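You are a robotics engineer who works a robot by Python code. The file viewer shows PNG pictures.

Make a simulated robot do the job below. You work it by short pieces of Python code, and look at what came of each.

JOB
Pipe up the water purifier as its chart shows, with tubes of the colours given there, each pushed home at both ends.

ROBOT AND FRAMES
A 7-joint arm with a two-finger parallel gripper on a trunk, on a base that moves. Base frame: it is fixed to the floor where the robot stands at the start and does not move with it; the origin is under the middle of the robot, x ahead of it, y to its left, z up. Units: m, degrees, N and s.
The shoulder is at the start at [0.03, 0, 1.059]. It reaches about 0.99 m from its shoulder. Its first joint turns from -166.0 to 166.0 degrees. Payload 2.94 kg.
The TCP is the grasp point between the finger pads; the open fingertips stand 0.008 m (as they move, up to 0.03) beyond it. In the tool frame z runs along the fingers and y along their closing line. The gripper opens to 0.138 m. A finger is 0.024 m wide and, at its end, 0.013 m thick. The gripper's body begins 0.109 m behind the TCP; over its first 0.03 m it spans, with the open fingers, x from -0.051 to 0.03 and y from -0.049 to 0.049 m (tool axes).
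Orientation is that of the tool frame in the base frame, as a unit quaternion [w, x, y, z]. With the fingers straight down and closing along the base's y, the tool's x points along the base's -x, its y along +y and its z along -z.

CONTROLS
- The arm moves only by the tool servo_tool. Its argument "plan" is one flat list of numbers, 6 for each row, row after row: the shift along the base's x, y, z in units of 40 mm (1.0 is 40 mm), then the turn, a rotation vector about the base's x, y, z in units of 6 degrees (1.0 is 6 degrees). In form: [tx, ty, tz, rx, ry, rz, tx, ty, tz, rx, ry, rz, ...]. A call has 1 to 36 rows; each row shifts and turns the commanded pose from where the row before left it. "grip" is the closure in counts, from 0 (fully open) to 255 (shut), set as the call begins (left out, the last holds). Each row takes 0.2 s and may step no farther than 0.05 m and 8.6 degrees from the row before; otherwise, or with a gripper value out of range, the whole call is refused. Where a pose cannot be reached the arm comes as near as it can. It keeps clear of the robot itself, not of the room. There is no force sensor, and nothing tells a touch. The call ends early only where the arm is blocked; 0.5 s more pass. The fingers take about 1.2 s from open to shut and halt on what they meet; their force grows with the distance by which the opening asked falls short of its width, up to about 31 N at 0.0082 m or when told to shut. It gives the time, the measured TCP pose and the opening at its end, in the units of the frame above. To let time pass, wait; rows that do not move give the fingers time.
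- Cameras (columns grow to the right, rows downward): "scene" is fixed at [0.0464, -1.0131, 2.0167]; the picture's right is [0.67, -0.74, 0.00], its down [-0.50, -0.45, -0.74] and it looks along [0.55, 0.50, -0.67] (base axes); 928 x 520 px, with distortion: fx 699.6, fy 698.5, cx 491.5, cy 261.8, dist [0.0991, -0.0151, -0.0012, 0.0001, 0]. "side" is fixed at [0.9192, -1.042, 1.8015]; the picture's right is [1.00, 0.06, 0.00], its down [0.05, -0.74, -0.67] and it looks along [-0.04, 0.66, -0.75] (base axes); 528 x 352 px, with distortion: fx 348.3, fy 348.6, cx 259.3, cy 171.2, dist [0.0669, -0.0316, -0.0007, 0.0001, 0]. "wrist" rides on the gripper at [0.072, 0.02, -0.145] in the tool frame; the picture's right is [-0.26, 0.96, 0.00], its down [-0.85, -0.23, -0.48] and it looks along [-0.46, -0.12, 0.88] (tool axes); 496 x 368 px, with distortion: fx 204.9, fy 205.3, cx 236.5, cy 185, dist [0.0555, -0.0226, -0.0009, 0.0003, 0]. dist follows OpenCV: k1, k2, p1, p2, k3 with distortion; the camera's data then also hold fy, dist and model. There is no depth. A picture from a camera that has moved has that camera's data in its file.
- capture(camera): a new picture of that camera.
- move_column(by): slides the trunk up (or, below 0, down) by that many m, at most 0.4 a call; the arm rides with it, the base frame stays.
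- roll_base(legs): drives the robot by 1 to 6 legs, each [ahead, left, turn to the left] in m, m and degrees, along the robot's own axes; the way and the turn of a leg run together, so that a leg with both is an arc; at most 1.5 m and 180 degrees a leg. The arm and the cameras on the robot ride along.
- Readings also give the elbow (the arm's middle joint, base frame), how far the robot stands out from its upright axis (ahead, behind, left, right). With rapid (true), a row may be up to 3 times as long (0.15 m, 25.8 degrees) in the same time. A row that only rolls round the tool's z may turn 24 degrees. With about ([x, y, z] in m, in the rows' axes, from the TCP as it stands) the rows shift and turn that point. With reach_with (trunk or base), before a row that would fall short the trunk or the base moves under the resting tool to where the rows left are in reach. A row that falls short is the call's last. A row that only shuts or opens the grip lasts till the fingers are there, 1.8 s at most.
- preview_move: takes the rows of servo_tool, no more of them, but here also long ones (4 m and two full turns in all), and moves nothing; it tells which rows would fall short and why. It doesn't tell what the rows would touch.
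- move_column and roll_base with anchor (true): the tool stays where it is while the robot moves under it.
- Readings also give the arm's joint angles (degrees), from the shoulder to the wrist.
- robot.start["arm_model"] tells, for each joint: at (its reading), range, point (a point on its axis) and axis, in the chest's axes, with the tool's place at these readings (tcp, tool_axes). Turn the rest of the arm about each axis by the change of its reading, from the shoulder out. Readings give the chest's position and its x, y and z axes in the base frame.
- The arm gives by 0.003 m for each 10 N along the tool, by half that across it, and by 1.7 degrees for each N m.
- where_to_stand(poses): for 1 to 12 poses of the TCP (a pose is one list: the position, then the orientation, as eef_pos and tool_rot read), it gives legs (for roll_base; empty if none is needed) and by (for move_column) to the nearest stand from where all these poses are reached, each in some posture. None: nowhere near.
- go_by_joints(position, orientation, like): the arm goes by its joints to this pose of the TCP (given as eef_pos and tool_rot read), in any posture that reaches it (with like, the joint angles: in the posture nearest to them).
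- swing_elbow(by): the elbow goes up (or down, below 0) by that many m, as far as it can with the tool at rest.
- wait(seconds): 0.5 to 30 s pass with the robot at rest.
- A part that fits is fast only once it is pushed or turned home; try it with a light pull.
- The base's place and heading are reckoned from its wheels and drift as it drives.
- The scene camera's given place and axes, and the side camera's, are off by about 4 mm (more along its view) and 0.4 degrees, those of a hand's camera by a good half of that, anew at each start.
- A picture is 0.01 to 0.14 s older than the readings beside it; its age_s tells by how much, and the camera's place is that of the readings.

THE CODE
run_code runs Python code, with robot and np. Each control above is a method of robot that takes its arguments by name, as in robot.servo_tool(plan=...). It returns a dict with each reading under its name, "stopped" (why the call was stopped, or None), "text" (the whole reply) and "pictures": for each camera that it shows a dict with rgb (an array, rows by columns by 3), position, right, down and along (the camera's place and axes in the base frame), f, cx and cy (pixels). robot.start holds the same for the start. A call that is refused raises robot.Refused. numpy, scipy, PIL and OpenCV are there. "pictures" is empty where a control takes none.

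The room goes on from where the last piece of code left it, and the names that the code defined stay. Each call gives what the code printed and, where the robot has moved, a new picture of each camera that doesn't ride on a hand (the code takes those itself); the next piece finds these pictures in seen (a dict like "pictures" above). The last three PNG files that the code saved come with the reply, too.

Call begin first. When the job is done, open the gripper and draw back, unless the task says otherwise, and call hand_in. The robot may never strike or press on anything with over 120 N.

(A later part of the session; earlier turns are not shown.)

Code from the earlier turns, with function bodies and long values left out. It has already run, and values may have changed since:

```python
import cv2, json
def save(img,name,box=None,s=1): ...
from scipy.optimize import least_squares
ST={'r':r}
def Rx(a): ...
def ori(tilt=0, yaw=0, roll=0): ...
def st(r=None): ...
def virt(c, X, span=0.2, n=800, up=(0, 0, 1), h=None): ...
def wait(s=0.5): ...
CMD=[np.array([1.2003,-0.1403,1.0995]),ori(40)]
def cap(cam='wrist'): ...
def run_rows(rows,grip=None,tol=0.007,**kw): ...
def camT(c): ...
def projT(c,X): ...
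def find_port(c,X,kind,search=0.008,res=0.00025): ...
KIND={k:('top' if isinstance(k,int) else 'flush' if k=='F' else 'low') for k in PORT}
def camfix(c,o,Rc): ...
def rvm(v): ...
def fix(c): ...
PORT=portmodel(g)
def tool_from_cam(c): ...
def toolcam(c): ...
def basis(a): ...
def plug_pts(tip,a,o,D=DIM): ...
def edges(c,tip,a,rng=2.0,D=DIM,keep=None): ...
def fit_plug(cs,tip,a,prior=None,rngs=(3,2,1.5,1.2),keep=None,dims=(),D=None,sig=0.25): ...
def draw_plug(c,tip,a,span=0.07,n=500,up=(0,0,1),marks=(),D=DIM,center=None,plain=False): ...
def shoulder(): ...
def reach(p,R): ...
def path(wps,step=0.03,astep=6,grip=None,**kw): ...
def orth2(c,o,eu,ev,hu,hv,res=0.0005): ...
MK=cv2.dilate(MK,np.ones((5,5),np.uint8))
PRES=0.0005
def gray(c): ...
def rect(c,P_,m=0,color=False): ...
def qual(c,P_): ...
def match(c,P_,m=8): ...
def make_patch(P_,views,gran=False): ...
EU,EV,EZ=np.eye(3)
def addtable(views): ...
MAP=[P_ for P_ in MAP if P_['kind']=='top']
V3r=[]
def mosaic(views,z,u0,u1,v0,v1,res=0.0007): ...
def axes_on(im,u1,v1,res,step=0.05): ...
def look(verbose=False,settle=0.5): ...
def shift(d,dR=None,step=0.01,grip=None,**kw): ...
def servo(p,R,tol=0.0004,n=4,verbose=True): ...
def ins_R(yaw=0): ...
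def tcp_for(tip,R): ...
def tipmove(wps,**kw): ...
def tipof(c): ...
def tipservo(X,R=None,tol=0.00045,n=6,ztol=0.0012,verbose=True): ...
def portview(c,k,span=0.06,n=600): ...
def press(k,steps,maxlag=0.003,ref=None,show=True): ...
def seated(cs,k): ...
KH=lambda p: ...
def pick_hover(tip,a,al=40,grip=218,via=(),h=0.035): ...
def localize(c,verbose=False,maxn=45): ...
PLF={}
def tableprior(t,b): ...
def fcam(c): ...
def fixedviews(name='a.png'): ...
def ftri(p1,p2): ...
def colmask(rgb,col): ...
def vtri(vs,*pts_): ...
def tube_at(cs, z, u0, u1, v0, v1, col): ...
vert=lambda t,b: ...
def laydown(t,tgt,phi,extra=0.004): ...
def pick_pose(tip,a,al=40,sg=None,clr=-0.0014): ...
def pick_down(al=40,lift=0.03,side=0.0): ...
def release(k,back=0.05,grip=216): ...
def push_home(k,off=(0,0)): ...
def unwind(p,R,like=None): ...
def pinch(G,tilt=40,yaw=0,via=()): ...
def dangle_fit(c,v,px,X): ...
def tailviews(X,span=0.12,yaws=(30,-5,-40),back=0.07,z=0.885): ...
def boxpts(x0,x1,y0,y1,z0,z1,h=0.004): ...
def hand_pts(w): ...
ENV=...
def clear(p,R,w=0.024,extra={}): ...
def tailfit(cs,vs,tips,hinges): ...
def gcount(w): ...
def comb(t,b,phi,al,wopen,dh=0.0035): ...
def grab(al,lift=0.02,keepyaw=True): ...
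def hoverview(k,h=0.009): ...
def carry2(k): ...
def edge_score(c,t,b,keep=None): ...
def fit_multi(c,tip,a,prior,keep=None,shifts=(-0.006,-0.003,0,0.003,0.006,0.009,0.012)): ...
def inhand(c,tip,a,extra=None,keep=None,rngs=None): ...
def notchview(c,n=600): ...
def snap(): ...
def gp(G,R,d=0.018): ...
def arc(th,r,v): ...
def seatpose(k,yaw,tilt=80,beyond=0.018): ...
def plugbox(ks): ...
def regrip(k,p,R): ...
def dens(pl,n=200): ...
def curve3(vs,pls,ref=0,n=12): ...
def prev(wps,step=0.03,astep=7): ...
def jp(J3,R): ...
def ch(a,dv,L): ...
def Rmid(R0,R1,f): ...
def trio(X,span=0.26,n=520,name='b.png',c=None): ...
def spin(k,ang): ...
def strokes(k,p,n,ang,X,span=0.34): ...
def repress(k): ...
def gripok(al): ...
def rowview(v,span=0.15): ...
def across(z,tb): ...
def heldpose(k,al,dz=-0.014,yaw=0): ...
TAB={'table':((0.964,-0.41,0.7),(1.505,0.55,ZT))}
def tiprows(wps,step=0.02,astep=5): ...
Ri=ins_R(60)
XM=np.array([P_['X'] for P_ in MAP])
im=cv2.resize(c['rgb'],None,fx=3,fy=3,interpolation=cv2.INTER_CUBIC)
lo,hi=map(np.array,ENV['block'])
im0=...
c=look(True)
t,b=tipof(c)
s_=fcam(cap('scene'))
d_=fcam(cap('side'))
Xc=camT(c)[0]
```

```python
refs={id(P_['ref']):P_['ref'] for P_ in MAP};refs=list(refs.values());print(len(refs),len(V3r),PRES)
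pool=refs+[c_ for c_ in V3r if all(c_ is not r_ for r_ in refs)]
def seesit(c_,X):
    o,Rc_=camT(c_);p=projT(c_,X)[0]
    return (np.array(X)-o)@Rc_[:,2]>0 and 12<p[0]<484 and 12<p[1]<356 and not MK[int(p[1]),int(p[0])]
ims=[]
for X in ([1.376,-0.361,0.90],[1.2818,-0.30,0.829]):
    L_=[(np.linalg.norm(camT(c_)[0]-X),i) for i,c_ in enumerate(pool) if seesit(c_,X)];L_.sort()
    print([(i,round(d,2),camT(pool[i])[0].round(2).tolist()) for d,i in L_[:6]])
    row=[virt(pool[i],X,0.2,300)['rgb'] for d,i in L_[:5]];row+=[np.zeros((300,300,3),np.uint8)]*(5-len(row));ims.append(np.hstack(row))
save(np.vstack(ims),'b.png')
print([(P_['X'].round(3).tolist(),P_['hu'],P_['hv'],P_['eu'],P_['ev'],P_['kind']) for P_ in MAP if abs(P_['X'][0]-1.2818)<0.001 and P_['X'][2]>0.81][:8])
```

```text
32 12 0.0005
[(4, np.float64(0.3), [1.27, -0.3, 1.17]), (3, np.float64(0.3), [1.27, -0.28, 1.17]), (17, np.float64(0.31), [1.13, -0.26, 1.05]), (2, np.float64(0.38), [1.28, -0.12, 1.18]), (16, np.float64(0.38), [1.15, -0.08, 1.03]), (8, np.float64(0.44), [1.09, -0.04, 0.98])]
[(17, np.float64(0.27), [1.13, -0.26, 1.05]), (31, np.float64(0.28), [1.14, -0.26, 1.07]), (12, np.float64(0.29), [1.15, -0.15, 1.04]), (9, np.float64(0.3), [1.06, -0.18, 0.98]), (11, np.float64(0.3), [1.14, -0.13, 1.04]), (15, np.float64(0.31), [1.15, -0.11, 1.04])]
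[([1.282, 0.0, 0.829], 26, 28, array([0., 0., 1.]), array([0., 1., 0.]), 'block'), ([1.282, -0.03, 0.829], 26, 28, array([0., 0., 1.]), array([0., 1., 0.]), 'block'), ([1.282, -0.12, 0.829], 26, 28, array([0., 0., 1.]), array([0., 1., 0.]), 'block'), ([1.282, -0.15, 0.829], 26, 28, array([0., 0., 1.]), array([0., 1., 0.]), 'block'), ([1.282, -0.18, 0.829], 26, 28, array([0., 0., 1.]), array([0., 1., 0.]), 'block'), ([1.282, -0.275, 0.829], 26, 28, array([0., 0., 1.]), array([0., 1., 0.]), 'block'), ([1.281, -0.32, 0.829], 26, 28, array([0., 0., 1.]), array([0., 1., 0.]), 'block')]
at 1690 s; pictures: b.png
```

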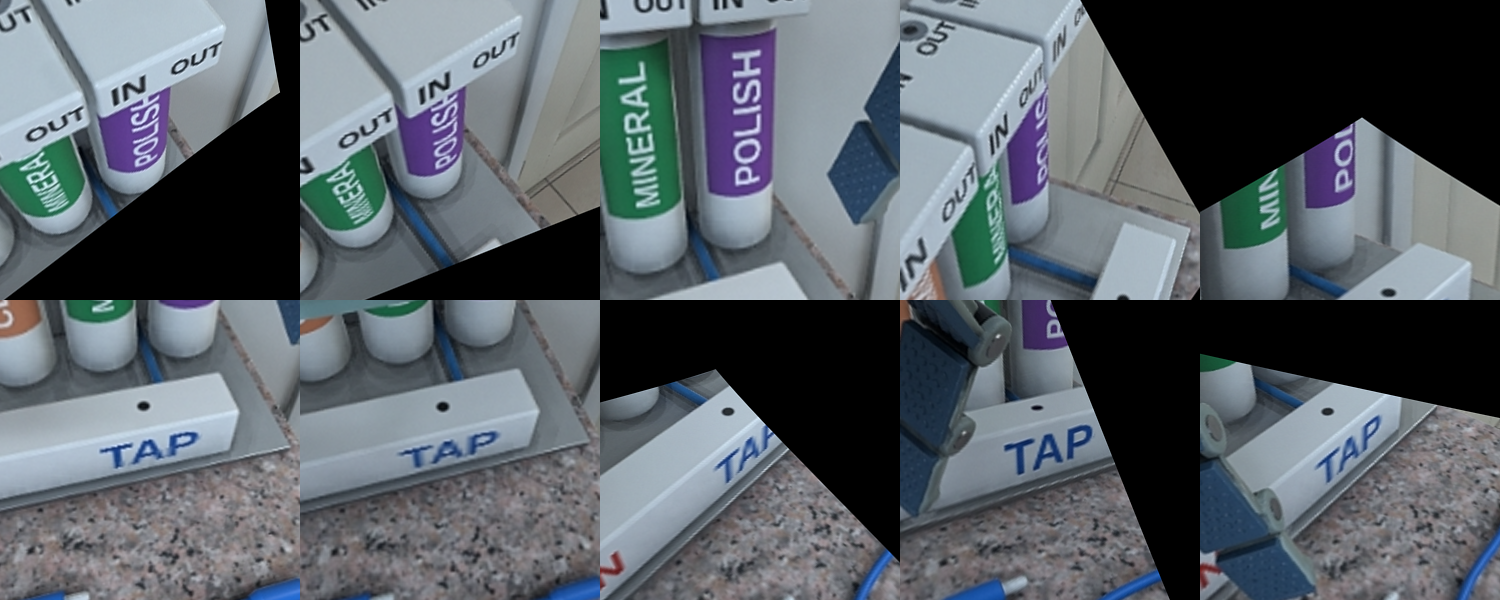

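```python
LV=[ST['c']]
PT=PORT['T']
for d_,tilt,yaw in [((0,0,0.03),80,60),((0,0,0.06),80,60),((-0.01,0,0.065),65,55),((-0.015,0,0.065),62,35),((-0.015,0,0.06),62,15),((-0.015,0,0.05),72,15),((-0.01,0,0.05),75,35),((-0.005,0,0.045),80,45),((0,0,0.045),72,58),((0,0,0.035),80,60)]:
    R1=Ri if (tilt,yaw)==(80,60) else ori(tilt,yaw)
    tipmove([(PT+d_,R1)],step=0.015,astep=5);c=look();c['raw']=fix(cap());LV.append(c);print(c['nfix'],end=' ')
ims=[cv2.resize(c_['rgb'][::-1,::-1],(372,276),interpolation=cv2.INTER_AREA) for c_ in LV]+[np.zeros((276,372,3),np.uint8)]
save(np.vstack([np.hstack(ims[i:i+4]) for i in (0,4,8)]),'b.png');st()
```

```text
3 2 5 12 10 2 8 3 3 2 t 1706.5 p [ 1.2891 -0.3202  0.9211] z [ 0.494  0.853 -0.165] y [-0.865  0.502  0.006] w 0.0124 q [69.5, 102.9, 82.1, 58.9, -12.1, 67.0, -100.1] chest z 1.1357
at 1706 s; pictures: scene, side, b.png
```

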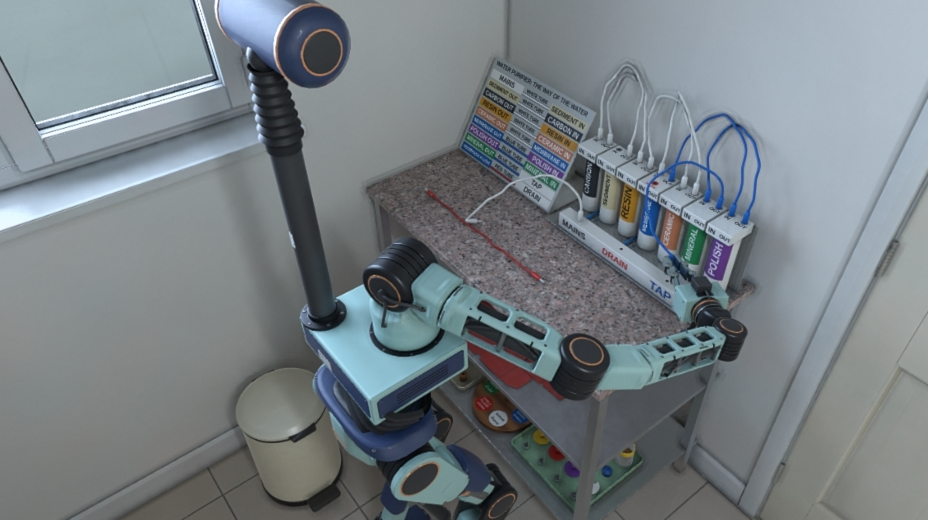

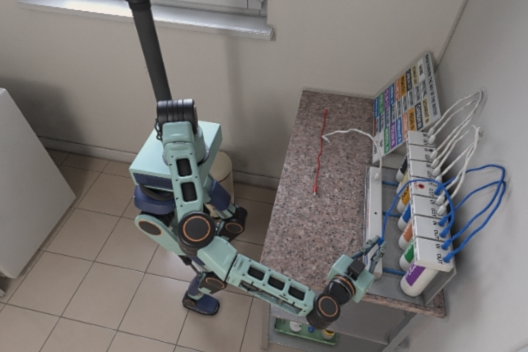

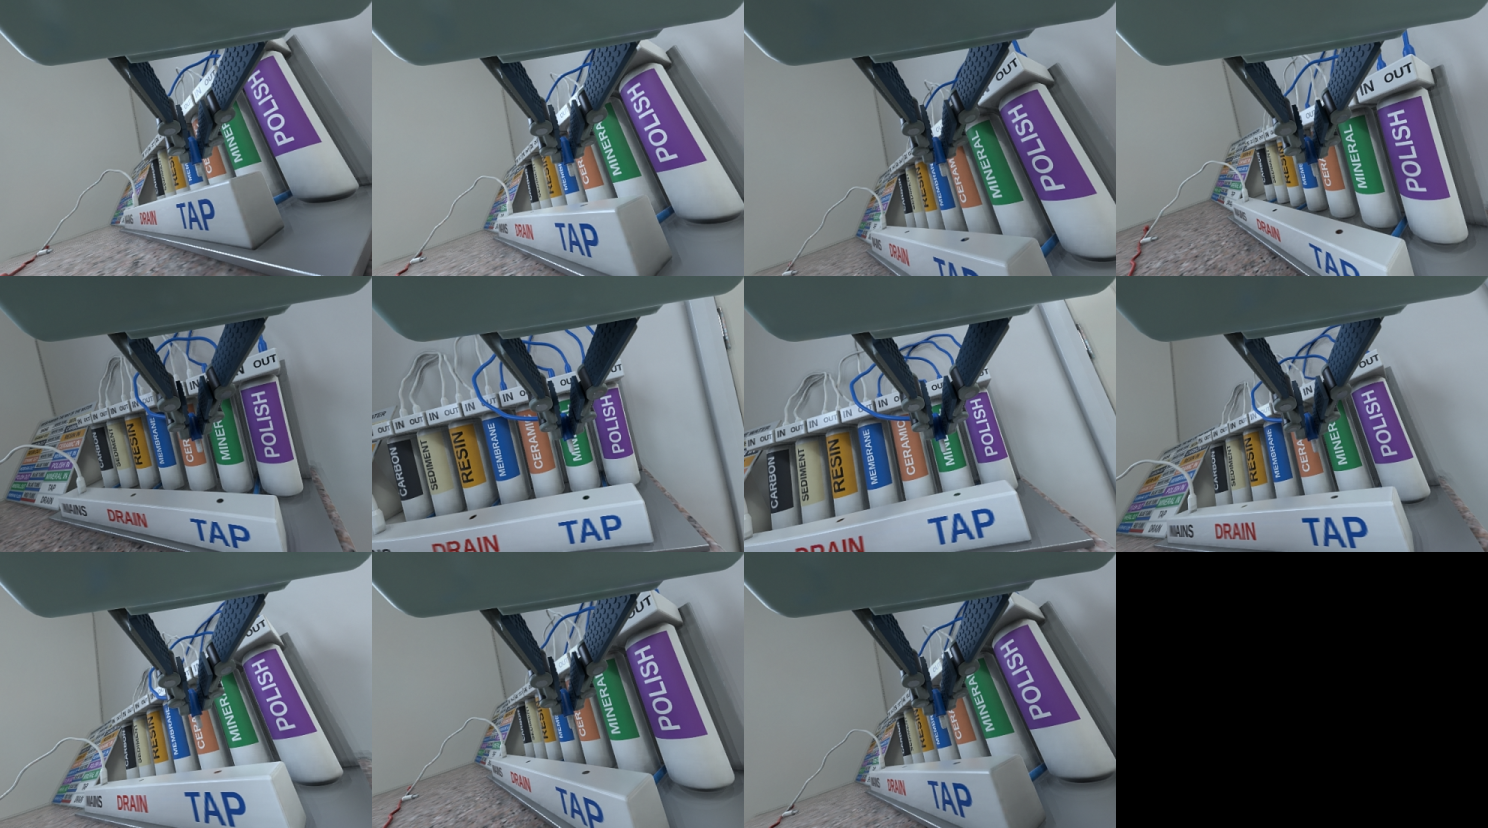

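```python
def rect(c,P_,m=0,color=False):
    a=-np.arange(-P_['hu']-m,P_['hu']+m+1)*PRES;b=-np.arange(-P_['hv']-m,P_['hv']+m+1)*PRES
    U,V=np.meshgrid(a,b,indexing='ij');Y=P_['X']+U.reshape(-1,1)*P_['eu']+V.reshape(-1,1)*P_['ev']
    if 'R' in P_: Y=Y+(P_['R']-np.sqrt(P_['R']**2-V.reshape(-1,1)**2))*EU
    q=projT(c,Y).astype(np.float32)
    if q.min()<2 or q[:,0].max()>493 or q[:,1].max()>365: return None,None
    im=cv2.remap(c['rgb'] if color else gray(c),q[:,0].reshape(U.shape),q[:,1].reshape(U.shape),cv2.INTER_CUBIC)
    return (im if color else cv2.GaussianBlur(im,(0,0),1.6)),q
# cartridge front and radius from the agreement between views
def cp(i,z,u0,R_): return dict(X=np.array([u0,-0.151+(3-i)*0.07,z]),eu=EZ,ev=EV,hu=22,hv=22,R=R_,kind='cart')
best=[]
for u0 in np.arange(1.370,1.392,0.001):
  for R_ in (0.025,0.03):
    sc_=[]
    for z in (0.89,0.915,0.94):
        ws=[rect(LV[j],cp(6,z,u0,R_))[0] for j in (5,7,8,10)]
        sc_+=[cv2.matchTemplate(ws[0],w_,cv2.TM_CCOEFF_NORMED)[0,0] for w_ in ws[1:]]
    best.append((round(float(np.mean(sc_)),3),round(u0,4),R_))
print(sorted(best)[::-1][:6]);_,u0,R_=max(best)
big=lambda c_,X,hu,hv,R_=None:cv2.resize(rect(c_,dict(X=np.array(X),eu=EZ,ev=EV,hu=hu,hv=hv,**({'R':R_} if R_ else {})),color=True)[0],None,fx=2,fy=2)
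save(np.hstack([big(LV[j],[u0,-0.151+(3-i)*0.07,0.915],100,30,R_) for i in (6,5,4) for j in (5,7,8,10)]),'b.png');print(ST['r'].get('elbow'))
```

```text
[(0.943, np.float64(1.38), 0.025), (0.939, np.float64(1.38), 0.03), (0.928, np.float64(1.381), 0.03), (0.922, np.float64(1.381), 0.025), (0.899, np.float64(1.379), 0.025), (0.887, np.float64(1.379), 0.03)]
[0.7376, -0.5975, 1.0493]
at 1706 s; pictures: b.png
```

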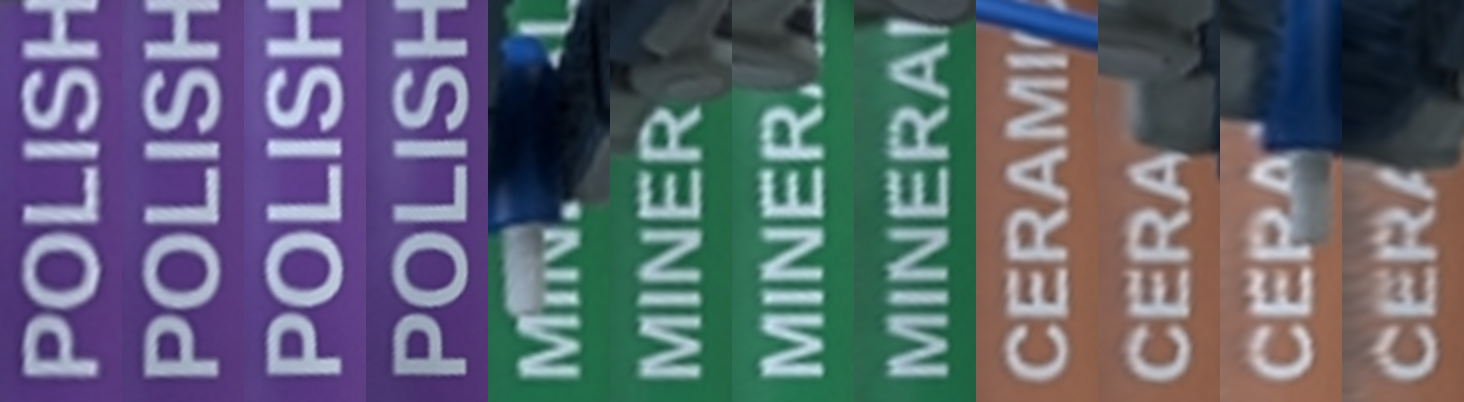

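```python
NP=[]
for i,zs,j in [(6,(0.879,0.897,0.917,0.938,0.957),8),(5,(0.879,0.896,0.913),8),(4,(0.878,0.895),7),(3,(0.88,0.90),7),(2,(0.88,0.90),7)]:
    for z in zs:
        P_=cp(i,z,1.380,0.026);P_['hu']=20;P_['t']=rect(LV[j],P_)[0];P_['j']=j;NP.append(P_)
for v_ in (-0.277,-0.292,-0.307,-0.325,-0.122,-0.15,-0.178):
    P_=dict(X=np.array([1.2818,v_,0.832 if v_<-0.2 else 0.829]),eu=EZ,ev=EV,hu=20,hv=20,kind='block2',j=8 if v_<-0.2 else 7);P_['t']=rect(LV[P_['j']],P_)[0]
    if P_['t'] is None: print('none',v_);continue
    NP.append(P_)
def localBA(LV,NP):
    obs=[];fx=[]
    for i,c_ in enumerate(LV):
        for n_,P_ in enumerate(NP):
            if qual(c_,P_)[1]>0.22:
                p=match(c_,P_,6)
                if p is not None: obs.append((i,n_,p))
        for P_ in MAP:
            d,cs_=qual(c_,P_);p=projT(c_,P_['X'])[0]
            if d<0.42 and cs_>0.22 and 8<p[0]<488 and 8<p[1]<300:
                p=match(c_,P_,6)
                if p is not None: fx.append((i,P_['X'],p,0.3))
        for k_ in ('T','D'):
            Y=PORT[k_];w=camT(c_)[0]-Y
            if w[2]/np.linalg.norm(w)>0.2:
                Z,s_=find_port(c_,Y,KIND[k_],0.004)
                if s_>0.9: fx.append((i,Y,projT(c_,Z)[0],0.1));print('hole',k_,i,((Z-Y)*1000).round(2),'%.2f'%s_)
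    base=[camT(c_.get('raw',c_)) for c_ in LV];n=len(LV);X0=np.array([P_['X'] for P_ in NP])
    def cams(x): return [camfix(c_,o+x[6*i:6*i+3],rvm(x[6*i+3:6*i+6])@Rc_) for i,(c_,(o,Rc_)) in enumerate(zip(LV,base))]
    def res(x):
        C_=cams(x);dX=x[6*n:].reshape(-1,3);X=X0+dX;xx=x[:6*n].reshape(-1,6);out=[(xx[:,:3]/0.001).ravel(),(xx[:,3:]/np.radians(0.05)).ravel(),(dX/0.002).ravel()]
        for i in range(n):
            A=[(X[n_],p,0.2) for i_,n_,p in obs if i_==i]+[(Y,p,w) for i_,Y,p,w in fx if i_==i]
            out.append(((projT(C_[i],np.array([a[0] for a in A]))-np.array([a[1] for a in A]))/np.array([a[2] for a in A])[:,None]).ravel())
        return np.concatenate(out)
    s=least_squares(res,np.zeros(6*n+3*len(NP)),x_scale=1e-3,loss='soft_l1',max_nfev=25)
    print(len(obs),len(fx),'rms %.2f'%np.sqrt(np.mean(s.fun**2)));print((s.x[:6*n].reshape(-1,6)[:,:3]*1000).round(2).T);print((s.x[6*n:].reshape(-1,3)*1000).round(2).T)
    return cams(s.x),X0+s.x[6*n:].reshape(-1,3),obs
C2,X2_,obs=localBA(LV,NP);print(np.bincount([o[1] for o in obs]),np.bincount([o[0] for o in obs]))
```

```text
hole T 2 [-0.28  0.83  0.  ] 0.97
hole T 3 [-0.1   0.35  0.  ] 0.99
hole D 3 [0.05 0.1  0.  ] 0.97
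hole T 4 [0.14 0.24 0.  ] 0.99
hole D 4 [0.19 0.18 0.  ] 0.98
hole T 5 [0.19 0.1  0.  ] 1.00
hole D 5 [0.21 0.18 0.  ] 0.99
hole T 6 [-1.07 -0.59  0.  ] 0.99
hole D 6 [-1.34 -0.84  0.  ] 0.97
hole T 7 [0.2  0.12 0.  ] 0.98
hole T 9 [0.55 0.9  0.  ] 0.99
188 74 rms 0.50
[[ 0.88  1.25  0.14  0.38  0.58  0.44  0.89  0.31 -0.07 -0.38  0.32]
 [ 1.4   1.24  2.04  0.73  0.59  0.33  0.58  1.26  0.38  0.58  2.34]
 [-0.38  0.43  1.32  1.29  0.21  1.19  2.34  0.63  1.25  1.81  2.07]]
[[-0.3  -0.29 -0.26 -0.16 -0.18 -0.15  0.06  0.06  0.16  0.2   0.51  0.45  0.74  0.52 -0.43 -0.45 -0.5  -0.54  0.1  -0.06 -0.24]
 [-0.11 -0.11 -0.11 -0.15 -0.18 -0.17 -0.   -0.07 -0.04  0.01  0.4   0.38  0.94  0.74 -0.57 -0.46 -0.5  -0.46  0.04 -0.16 -0.61]
 [-0.48 -0.49 -0.49 -0.56 -0.65 -0.38 -0.34 -0.35 -0.    0.07 -0.02 -0.07 -0.17 -0.   -0.38 -0.24 -0.18 -0.11 -0.21 -0.1  -0.09]]
[11 11 11 11 11 11  9  9 11 10 11 11  7  5 10  9  8  6  4  9  3] [16 17 13 16 20 16 16 21 20 16 17]
at 1706 s; pictures: none, as the robot has not moved
```

```python
for P_,X in zip(NP,X2_): P_['X']=X;P_['ref']=C2[P_['j']]
MAP+=NP
c=tipservo(PT+[0,0,0.028],tol=0.0005);im0=draw_plug(c,*tipof(c),0.06,600,center=PT+[0,0,0.018],marks=[PT+0.0036*np.array([np.cos(a_),np.sin(a_),0]) for a_ in np.radians([60,150,240,330])])
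shift([0,0,-0.019],step=0.008);c=tipservo(PT+[0,0,0.008],tol=0.0005)
save(np.hstack([im0,portview(c,'T')]),'c.png');st()
print(clear(c['p']-[0,0,0.022],c['R'],0.014,TAB))
```

```text
tip e [ 2.14 -1.9  -8.63] [0.01 0.07 0.  ] n 19 [0.12 0.12 0.14]
 tip e [-0.91 -0.77 -0.02] [-0.01  0.13  0.  ] n 21 [0.12 0.12 0.12]
 tip e [ 0.5  -0.62  0.03] [-0.01  0.15  0.  ] n 21 [0.11 0.11 0.14]
 tip e [0.14 0.92 1.04] [-0.01  0.11  0.  ] n 20 [0.11 0.12 0.15]
 tip e [-0.16  0.39 -0.54] [-0.03  0.12  0.  ] n 20 [0.11 0.12 0.13]
 tip e [-0.6  -0.6  -0.86] [0.02 0.07 0.  ] n 16 [0.13 0.18 0.13]
 tip e [0.14 0.26 0.29] [0.03 0.14 0.  ] n 18 [0.13 0.15 0.19]
t 1713.3 p [ 1.2911 -0.3233  0.8922] z [ 0.493  0.854 -0.166] y [-0.865  0.501  0.005] w 0.0124 q [67.5, 105.2, 81.4, 54.4, -12.2, 68.8, -102.8] chest z 1.1357 
{'finger': '3 block, table 53', 'body': '57 table, table 53', 'cam': '14 table, table -16'}
at 1713 s; pictures: scene, side, c.png
```

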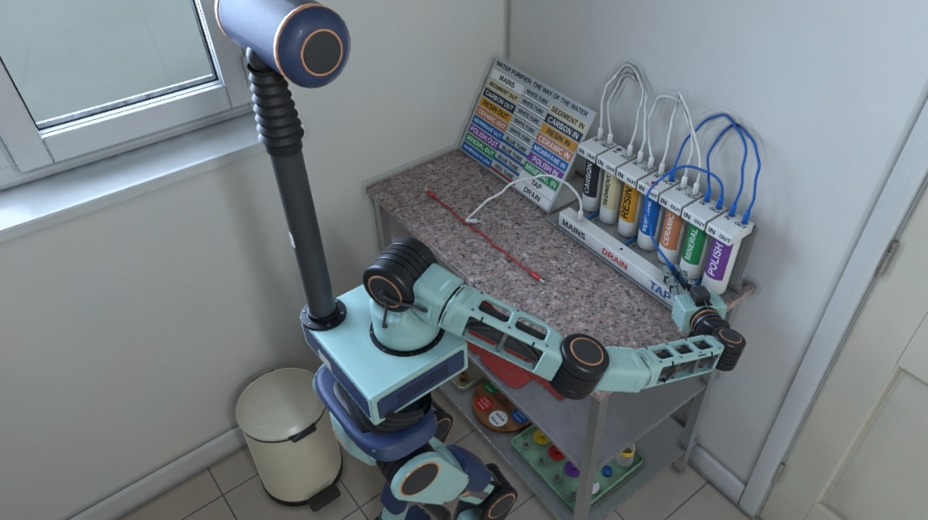

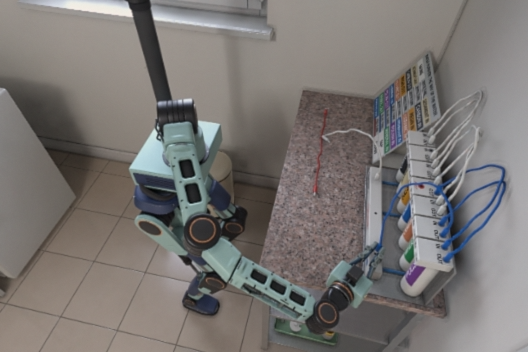

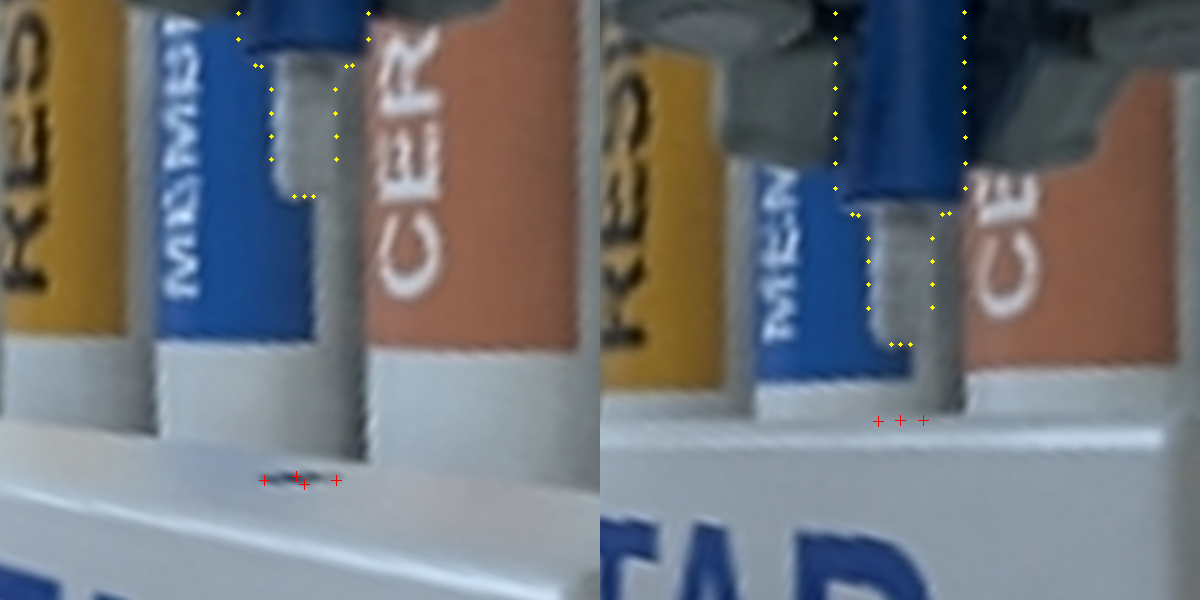

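```python
ok=push_home('T',(-0.00046,-0.0002));print(ok);st()
```

```text
start [-0.18 -0.29  3.64] n 18 [0.12 0.14 0.17]
 depth/lag: -1.5/-0.1(-0.2,-0.3;17) 0.5/-0.1(-0.2,-0.3;16) 2.2/0.1(-0.8,-0.8;15) 3.4/0.9(-0.7,-0.7;15) 4.7/1.7(-0.8,-0.7;15) 6.9/1.4(-0.8,-0.6;15) 7.7/2.7(-0.7,-0.6;11) 8.3/4.1(-0.8,-0.7;16) 9.1/5.3(-0.8,-0.6;16) 9.7/6.6(-0.8,-0.7;16) 13.8/4.6(-0.8,-0.6;14) 13.9/6.5(-0.8,-0.6;14) 13.9/8.4(-0.8,-0.6;13) 13.9/0.0(-0.8,-0.5;15) 13.7/-1.6(-0.4,-0.5;3) 13.9/4.8(-0.7,-0.5;14) 14.0/7.9(-0.9,-0.7;11) 13.9/0.9(-0.8,-0.6;12)
home 13.92, under the pull 13.74, at last 13.90, w 0.0124
True
t 1732.1 p [ 1.2902 -0.3243  0.8688] z [ 0.493  0.854 -0.167] y [-0.866  0.501  0.006] w 0.0124 q [66.2, 106.9, 80.7, 51.3, -11.9, 70.1, -105.1] chest z 1.1365
at 1732 s; pictures: scene, side, c.png
```

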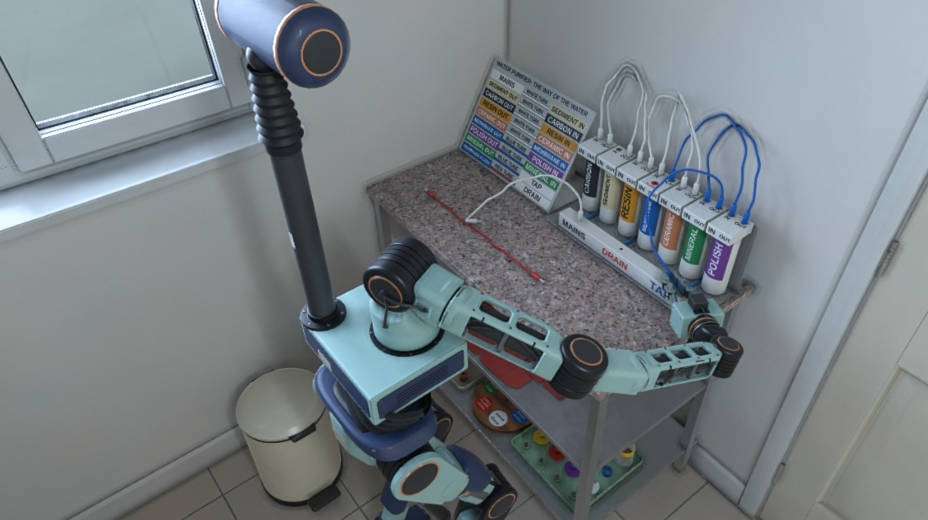

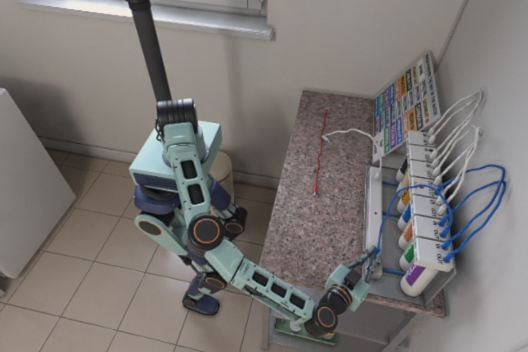

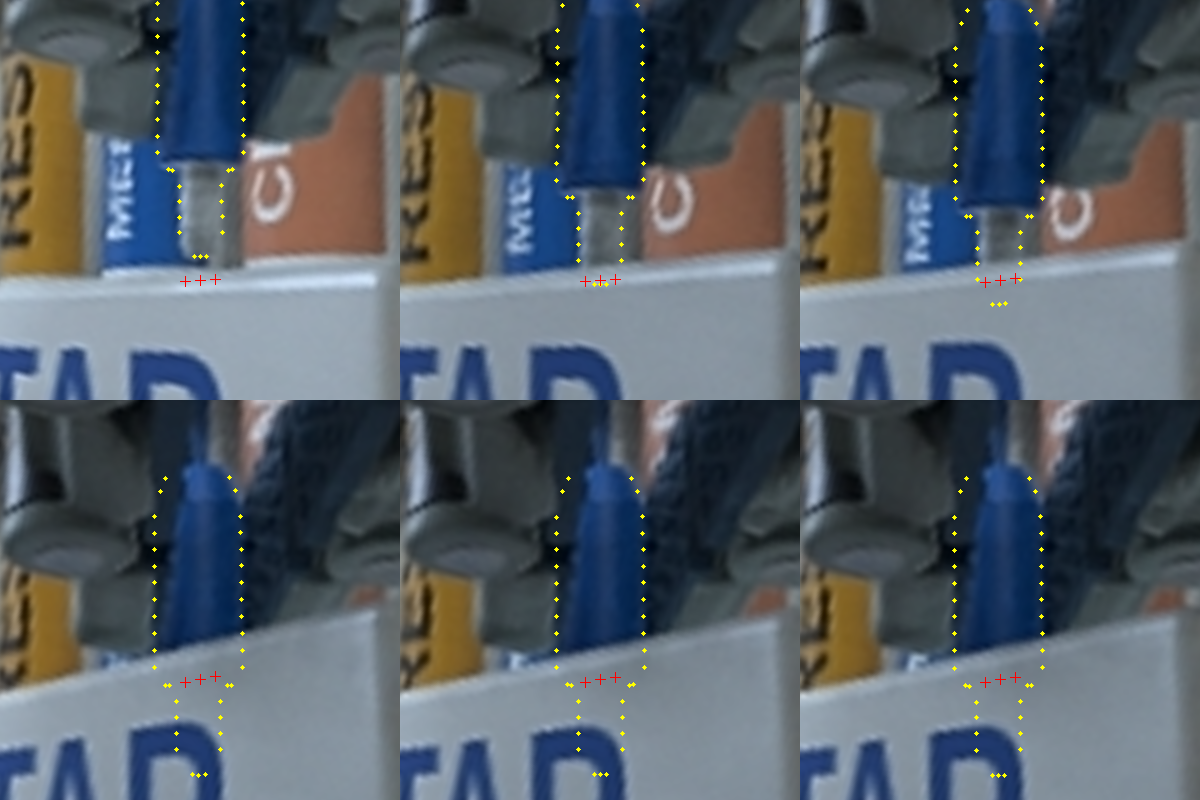

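```python
run_rows([[0]*6]*2,grip=205);z_=CMD[1][:,2].copy();z_[2]=0
shift(-0.025*z_+[0,0,0.004],step=0.01);shift(-0.015*z_+[0,0,0.028],step=0.012);c=look(True)
save(np.hstack([virt(c,PT+[0,0,0.015],0.07,600)['rgb'],virt(c,PT+[0,0,0.08],0.3,600)['rgb']]),'b.png');fixedviews();st()
```

```text
fix n 17 shift [0.3  0.79 2.29] [ 0.04  0.01 -0.01] rms 0.66 sd [0.17 0.19 0.18]
t 1735.5 p [ 1.2721 -0.356   0.9012] z [ 0.493  0.854 -0.167] y [-0.866  0.501  0.006] w 0.0273 q [69.8, 103.8, 80.6, 52.4, -10.9, 73.1, -103.4] chest z 1.1365
at 1735 s; pictures: scene, side, b.png, a.png
```

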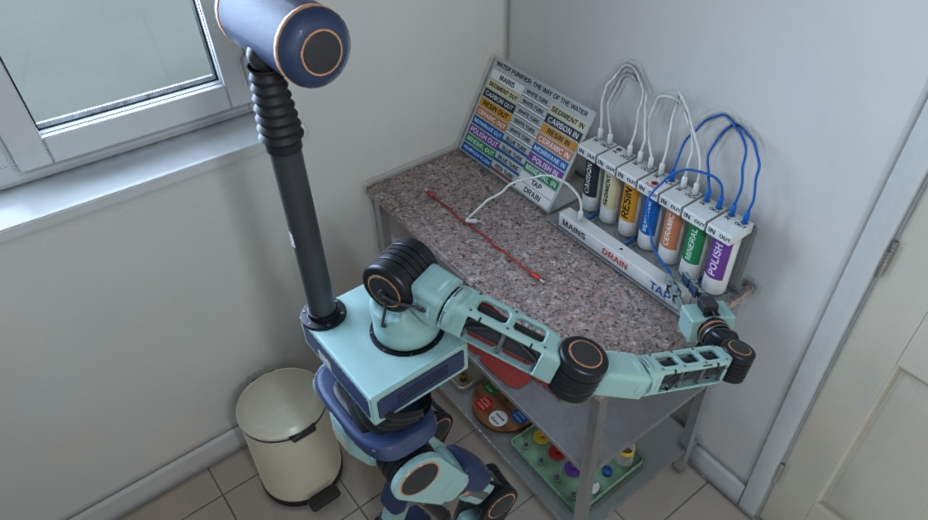

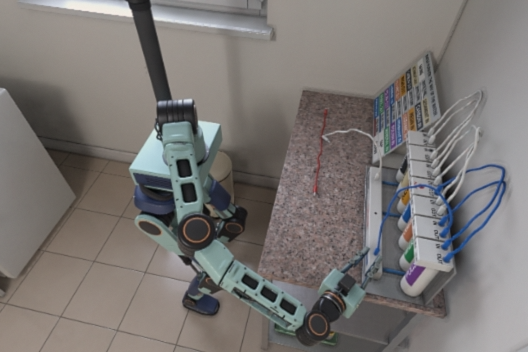

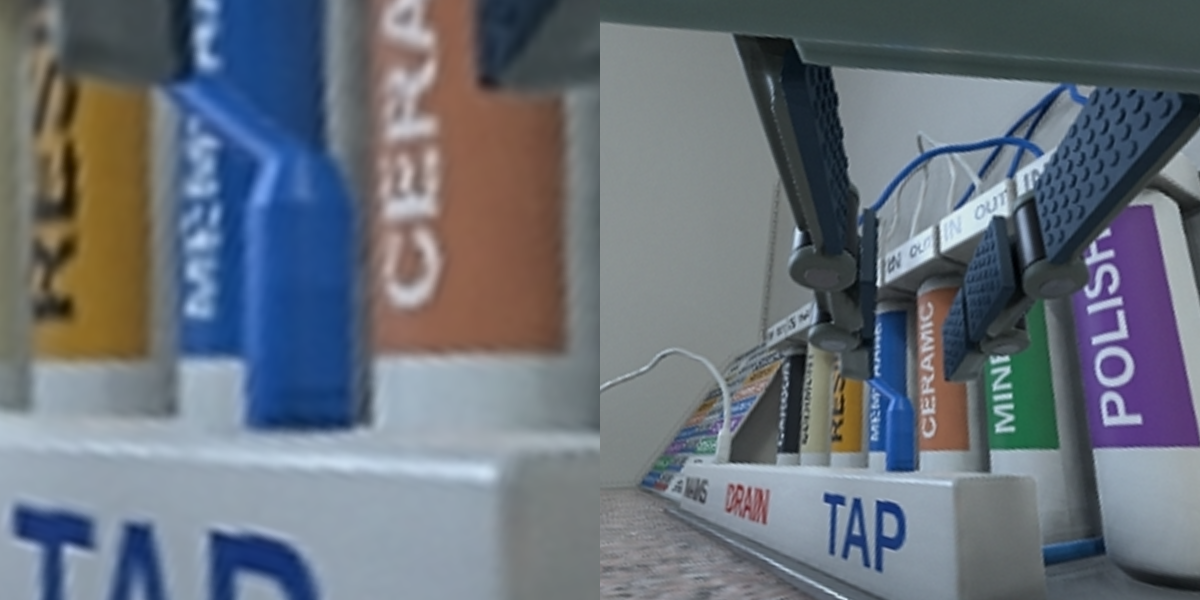

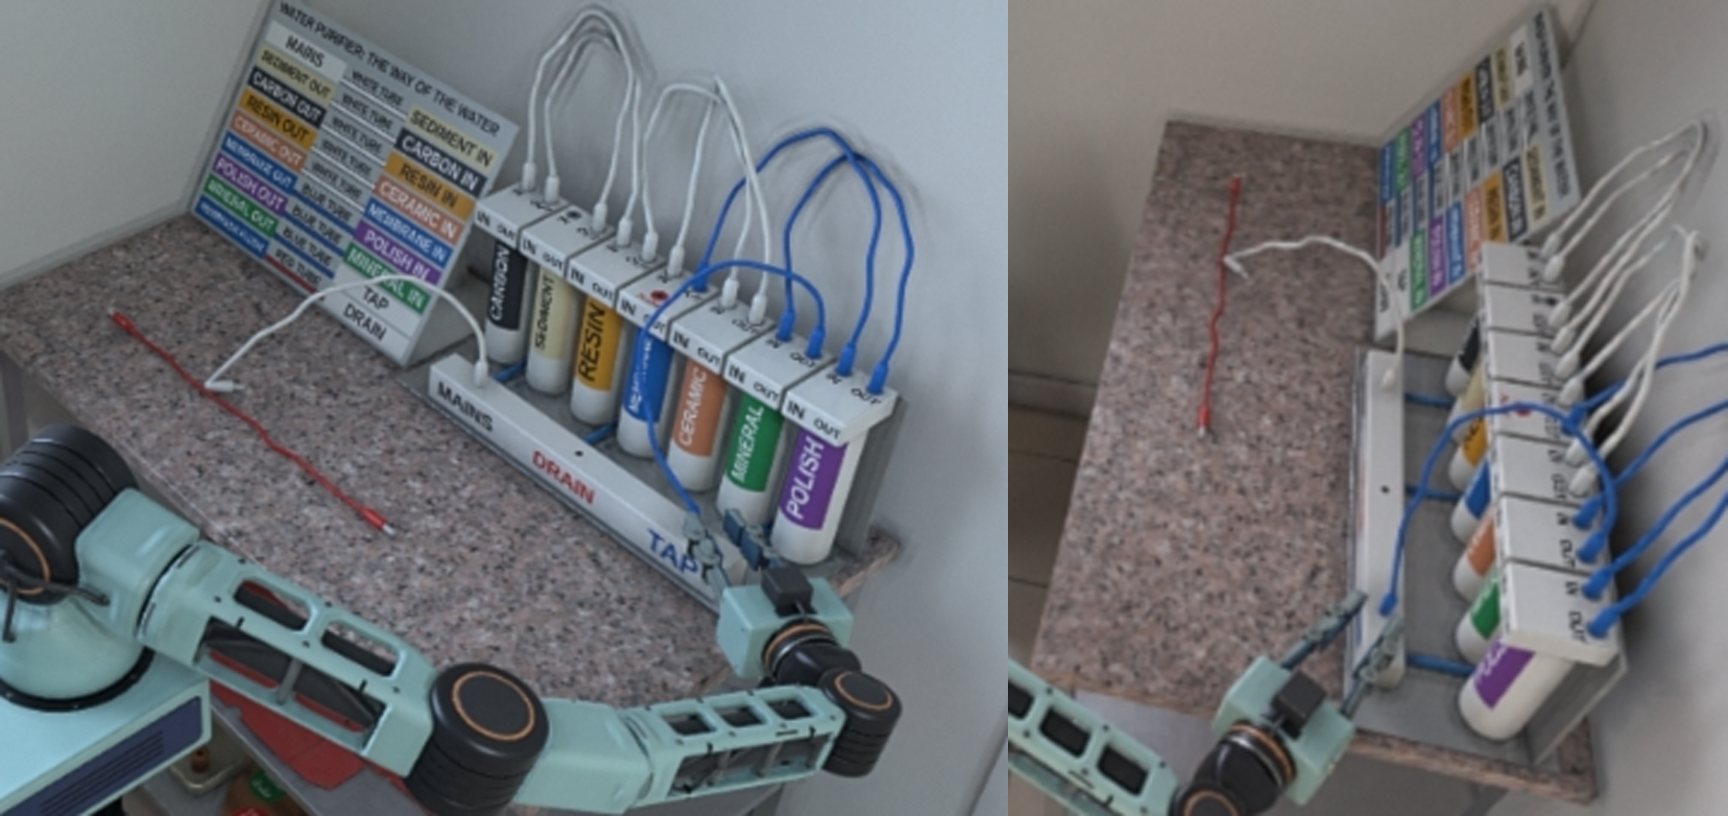

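```python
for pa,pb in [((690,505),(1396,570)),((655,450),(1405,510)),((648,390),(1425,462)),((655,330),(1460,425)),((700,275),(1520,407)),((770,268),(1580,430))]: print(ftri(pa,pb))
path([([1.235,-0.36,0.95],ori(68,48)),([1.17,-0.33,1.02],ori(40,25)),([1.12,-0.25,1.08],ori(15,10))],step=0.025)
unwind([1.10,-0.18,1.09],ori(15,10))
t,b=PLF['rR']
c=pick_hover(t,b,40,via=[([1.08,-0.07,1.04],ori(-5,45)),([1.095,-0.045,0.96],ori(-30,85))]);st();fixedviews()
```

```text
(array([ 1.3018, -0.2881,  0.8889]), [0.01, 0.01])
(array([ 1.3024, -0.2367,  0.9237]), [0.0078, 0.0078])
(array([ 1.3077, -0.2134,  0.9797]), [0.0046, 0.0046])
(array([ 1.3273, -0.1969,  1.0294]), [0.0002, 0.0002])
(array([ 1.3613, -0.2117,  1.0854]), [0.0015, 0.0015])
(array([ 1.395 , -0.2581,  1.1104]), [0.0045, 0.0045])
t 1742.2 p [ 1.1005 -0.1794  1.0913] z [ 0.252  0.045 -0.967] y [-0.174  0.985  0.   ] w 0.0273 q [26.5, 2.0, 20.7, 118.1, 4.5, 45.9, -18.2] chest z 1.1392 
fix n 46 shift [0.37 0.44 0.56] [-0.03 -0.   -0.07] rms 0.73 sd [0.15 0.17 0.12]
plug [ 1.0997 -0.0874  0.8085] [ 0.0136 -0.9999  0.0054] rms 1.04 [39]
t 1747.0 p [ 1.0979 -0.0442  0.8641] z [ 0.005 -0.637 -0.771] y [-1.    -0.014  0.005] w 0.0204 q [-16.6, 51.9, 22.2, 97.6, -52.3, 72.2, -21.1] chest z 1.1391
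at 1747 s; pictures: scene, side, b.png, a.png
```

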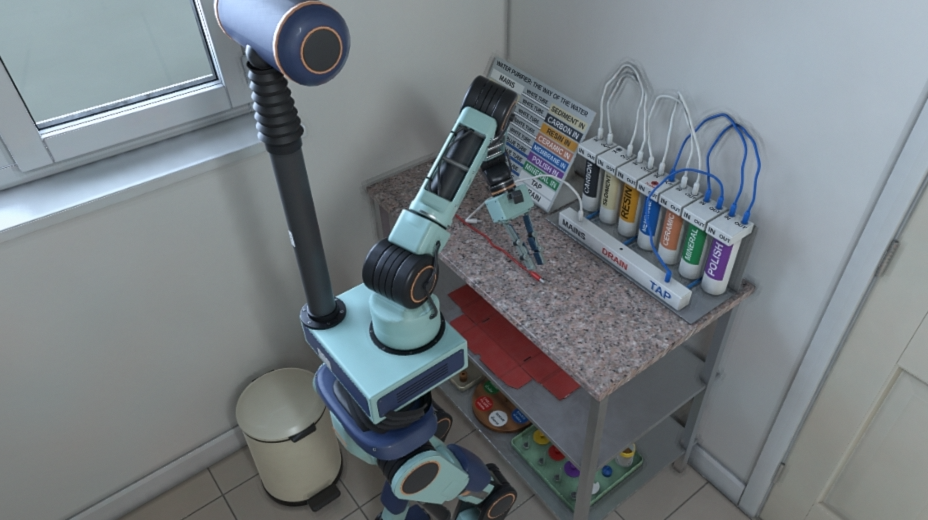

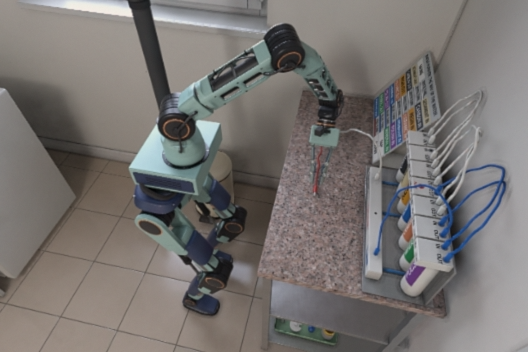

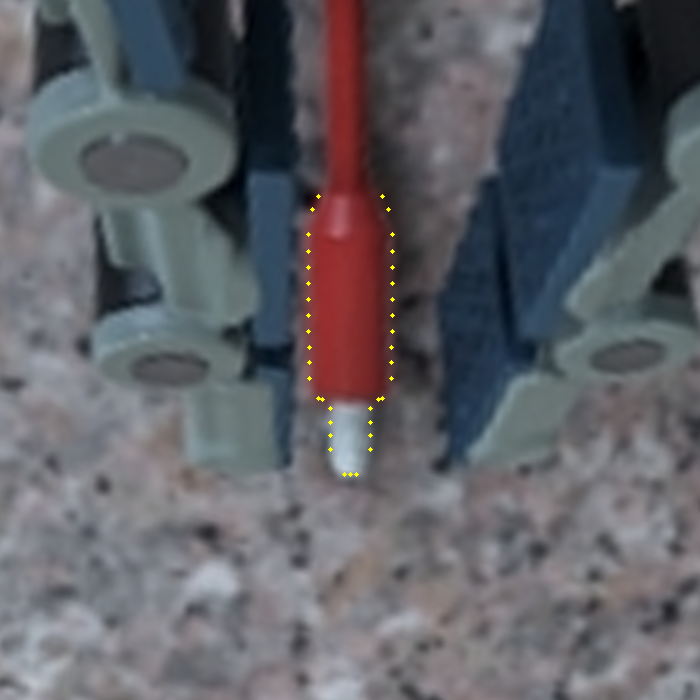

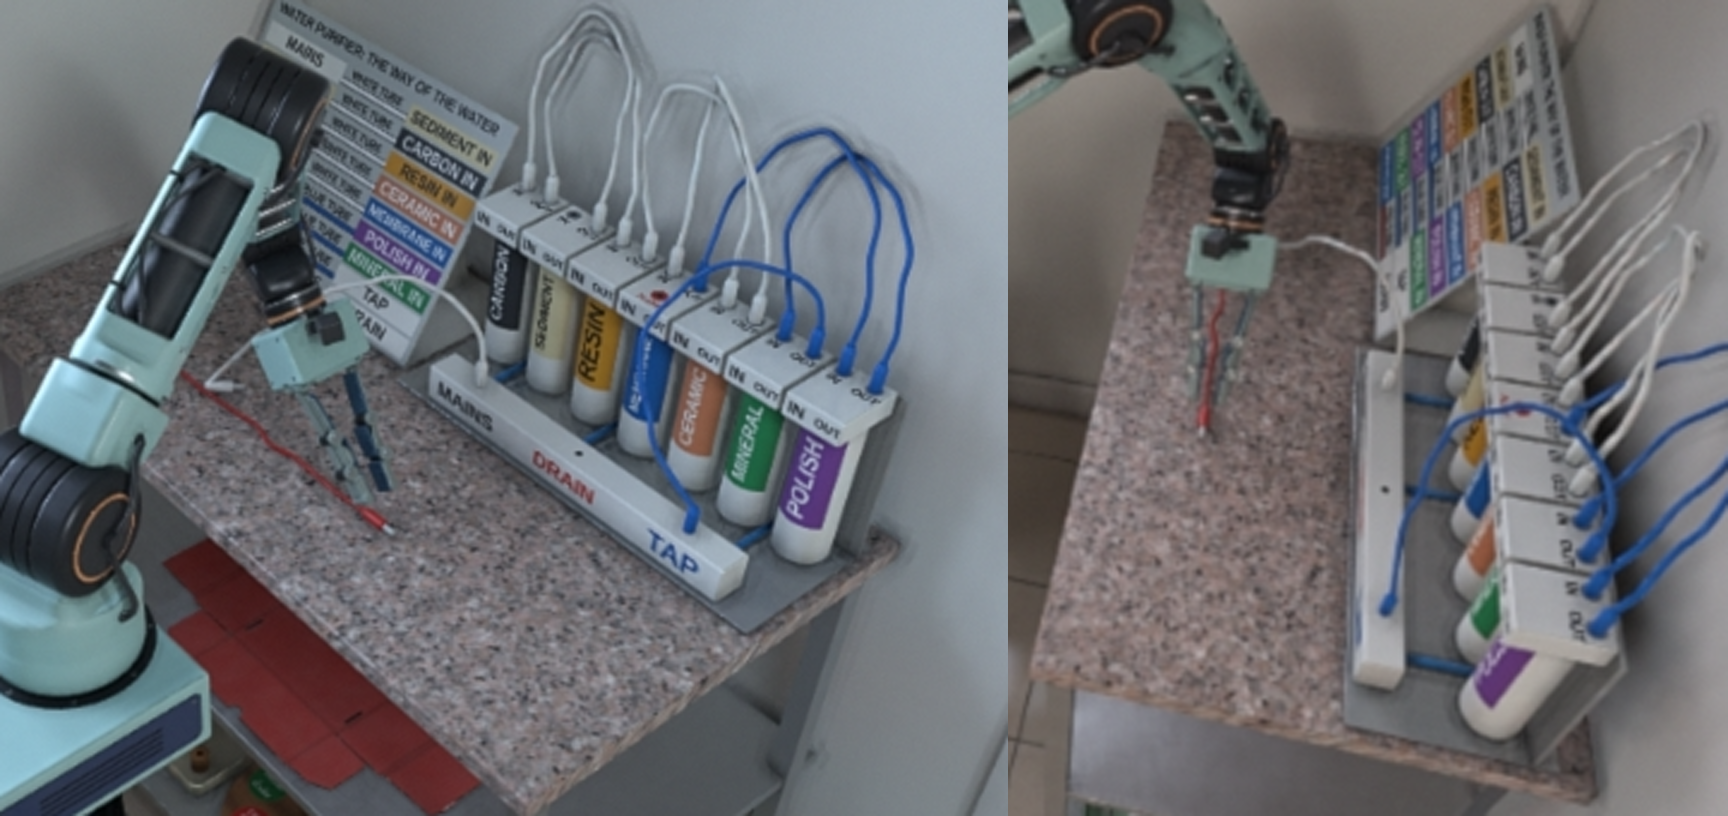

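```python
pick_down(40);assert gripok(40)
Ri=ins_R();Rl=Rx(-25)@Ri;R0=CMD[1].copy()
tipmove([([1.095,-0.20,0.87],Rmid(R0,Rl,0.05)),([1.095,-0.27,0.93],Rmid(R0,Rl,0.15)),([1.105,-0.28,1.02],Rmid(R0,Rl,0.5)),([1.13,-0.28,1.11],Rmid(R0,Rl,0.85)),([1.16,-0.275,1.145],Rl)],step=0.02,astep=5)
wait(1);fixedviews();st()
```

```text
moved [ 0.1 -0.2  0. ] rms 0.79
down [0.52 0.79 0.12]
  scores [(30.1, -0.0), (29.4, -0.0), (28.8, -0.1), (17.3, 7.9), (15.0, 12.6)]
w 0.0138 tt [0.0195 0.0007 0.0443] alpha 39.5 [0.7718 0.0026 0.6358] rms 0.73 [27] tip beyond fingers 16.5
OFF stopped in row 28: the arm was blocked (arm near the robot's body); the commanded pose is now the measured one (array([-0.0277,  0.0008, -0.0744]), array([-15.832 ,  24.051 ,  15.6227]))
time: 1760.2
eef_pos: [1.0545, -0.4325, 1.11]
tool_rot: [0.211, -0.232, 0.916, -0.252]
gripper_width: 0.0138
joint angles: [-0.1, -7.1, -5.1, 133.1, -39.3, 22.3, -9.9]
elbow: [0.6221, -0.2639, 1.5012]
joints allow a turn about the tool's z of: [0.0, -170.0]
trunk travel left (down, up): [-0.36, 0.094]
robot x, y, heading: [0.6052, -0.2581, -8.8]
stands out: [0.504, 0.283, 0.283, 0.283]
chest position: [0.6026, -0.2559, 1.1394]
chest axes: [[0.9881, -0.1541, 0.0004], [0.1541, 0.9881, 0.0], [-0.0004, 0.0, 1.0]]
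stopped in row 28: the arm was blocked (arm near the robot's body); the commanded pose is now the measured one
Traceback (most recent call last):
  File "code201", line 3, in <module>
    tipmove([([1.095,-0.20,0.87],Rmid(R0,Rl,0.05)),([1.095,-0.27,0.93],Rmid(R0,Rl,0.15)),([1.105,-0.28,1.02],Rmid(R0,Rl,0.5)),([1.13,-0.28,1.11],Rmid(R0,Rl,0.85)),([1.16,-0.275,1.145],Rl)],step=0.02,astep=5)
    ~~~~~~~^^^^^^^^^^^^^^^^^^^^^^^^^^^^^^^^^^^^^^^^^^^^^^^^^^^^^^^^^^^^^^^^^^^^^^^^^^^^^^^^^^^^^^^^^^^^^^^^^^^^^^^^^^^^^^^^^^^^^^^^^^^^^^^^^^^^^^^^^^^^^^^^^^^^^^^^^^^^^^^^^^^^^^^^^^^^^^^^^^^^^^^^^^^^^^^^^^^^
  File "code26", line 15, in tipmove
    return path(out,**kw)
  File "code19", line 12, in path
    return run_rows(rows,grip,**kw)
  File "code9", line 16, in run_rows
    raise RuntimeError('move ended off its aim')
RuntimeError: move ended off its aim
at 1760 s; pictures: scene, side, b.png
```

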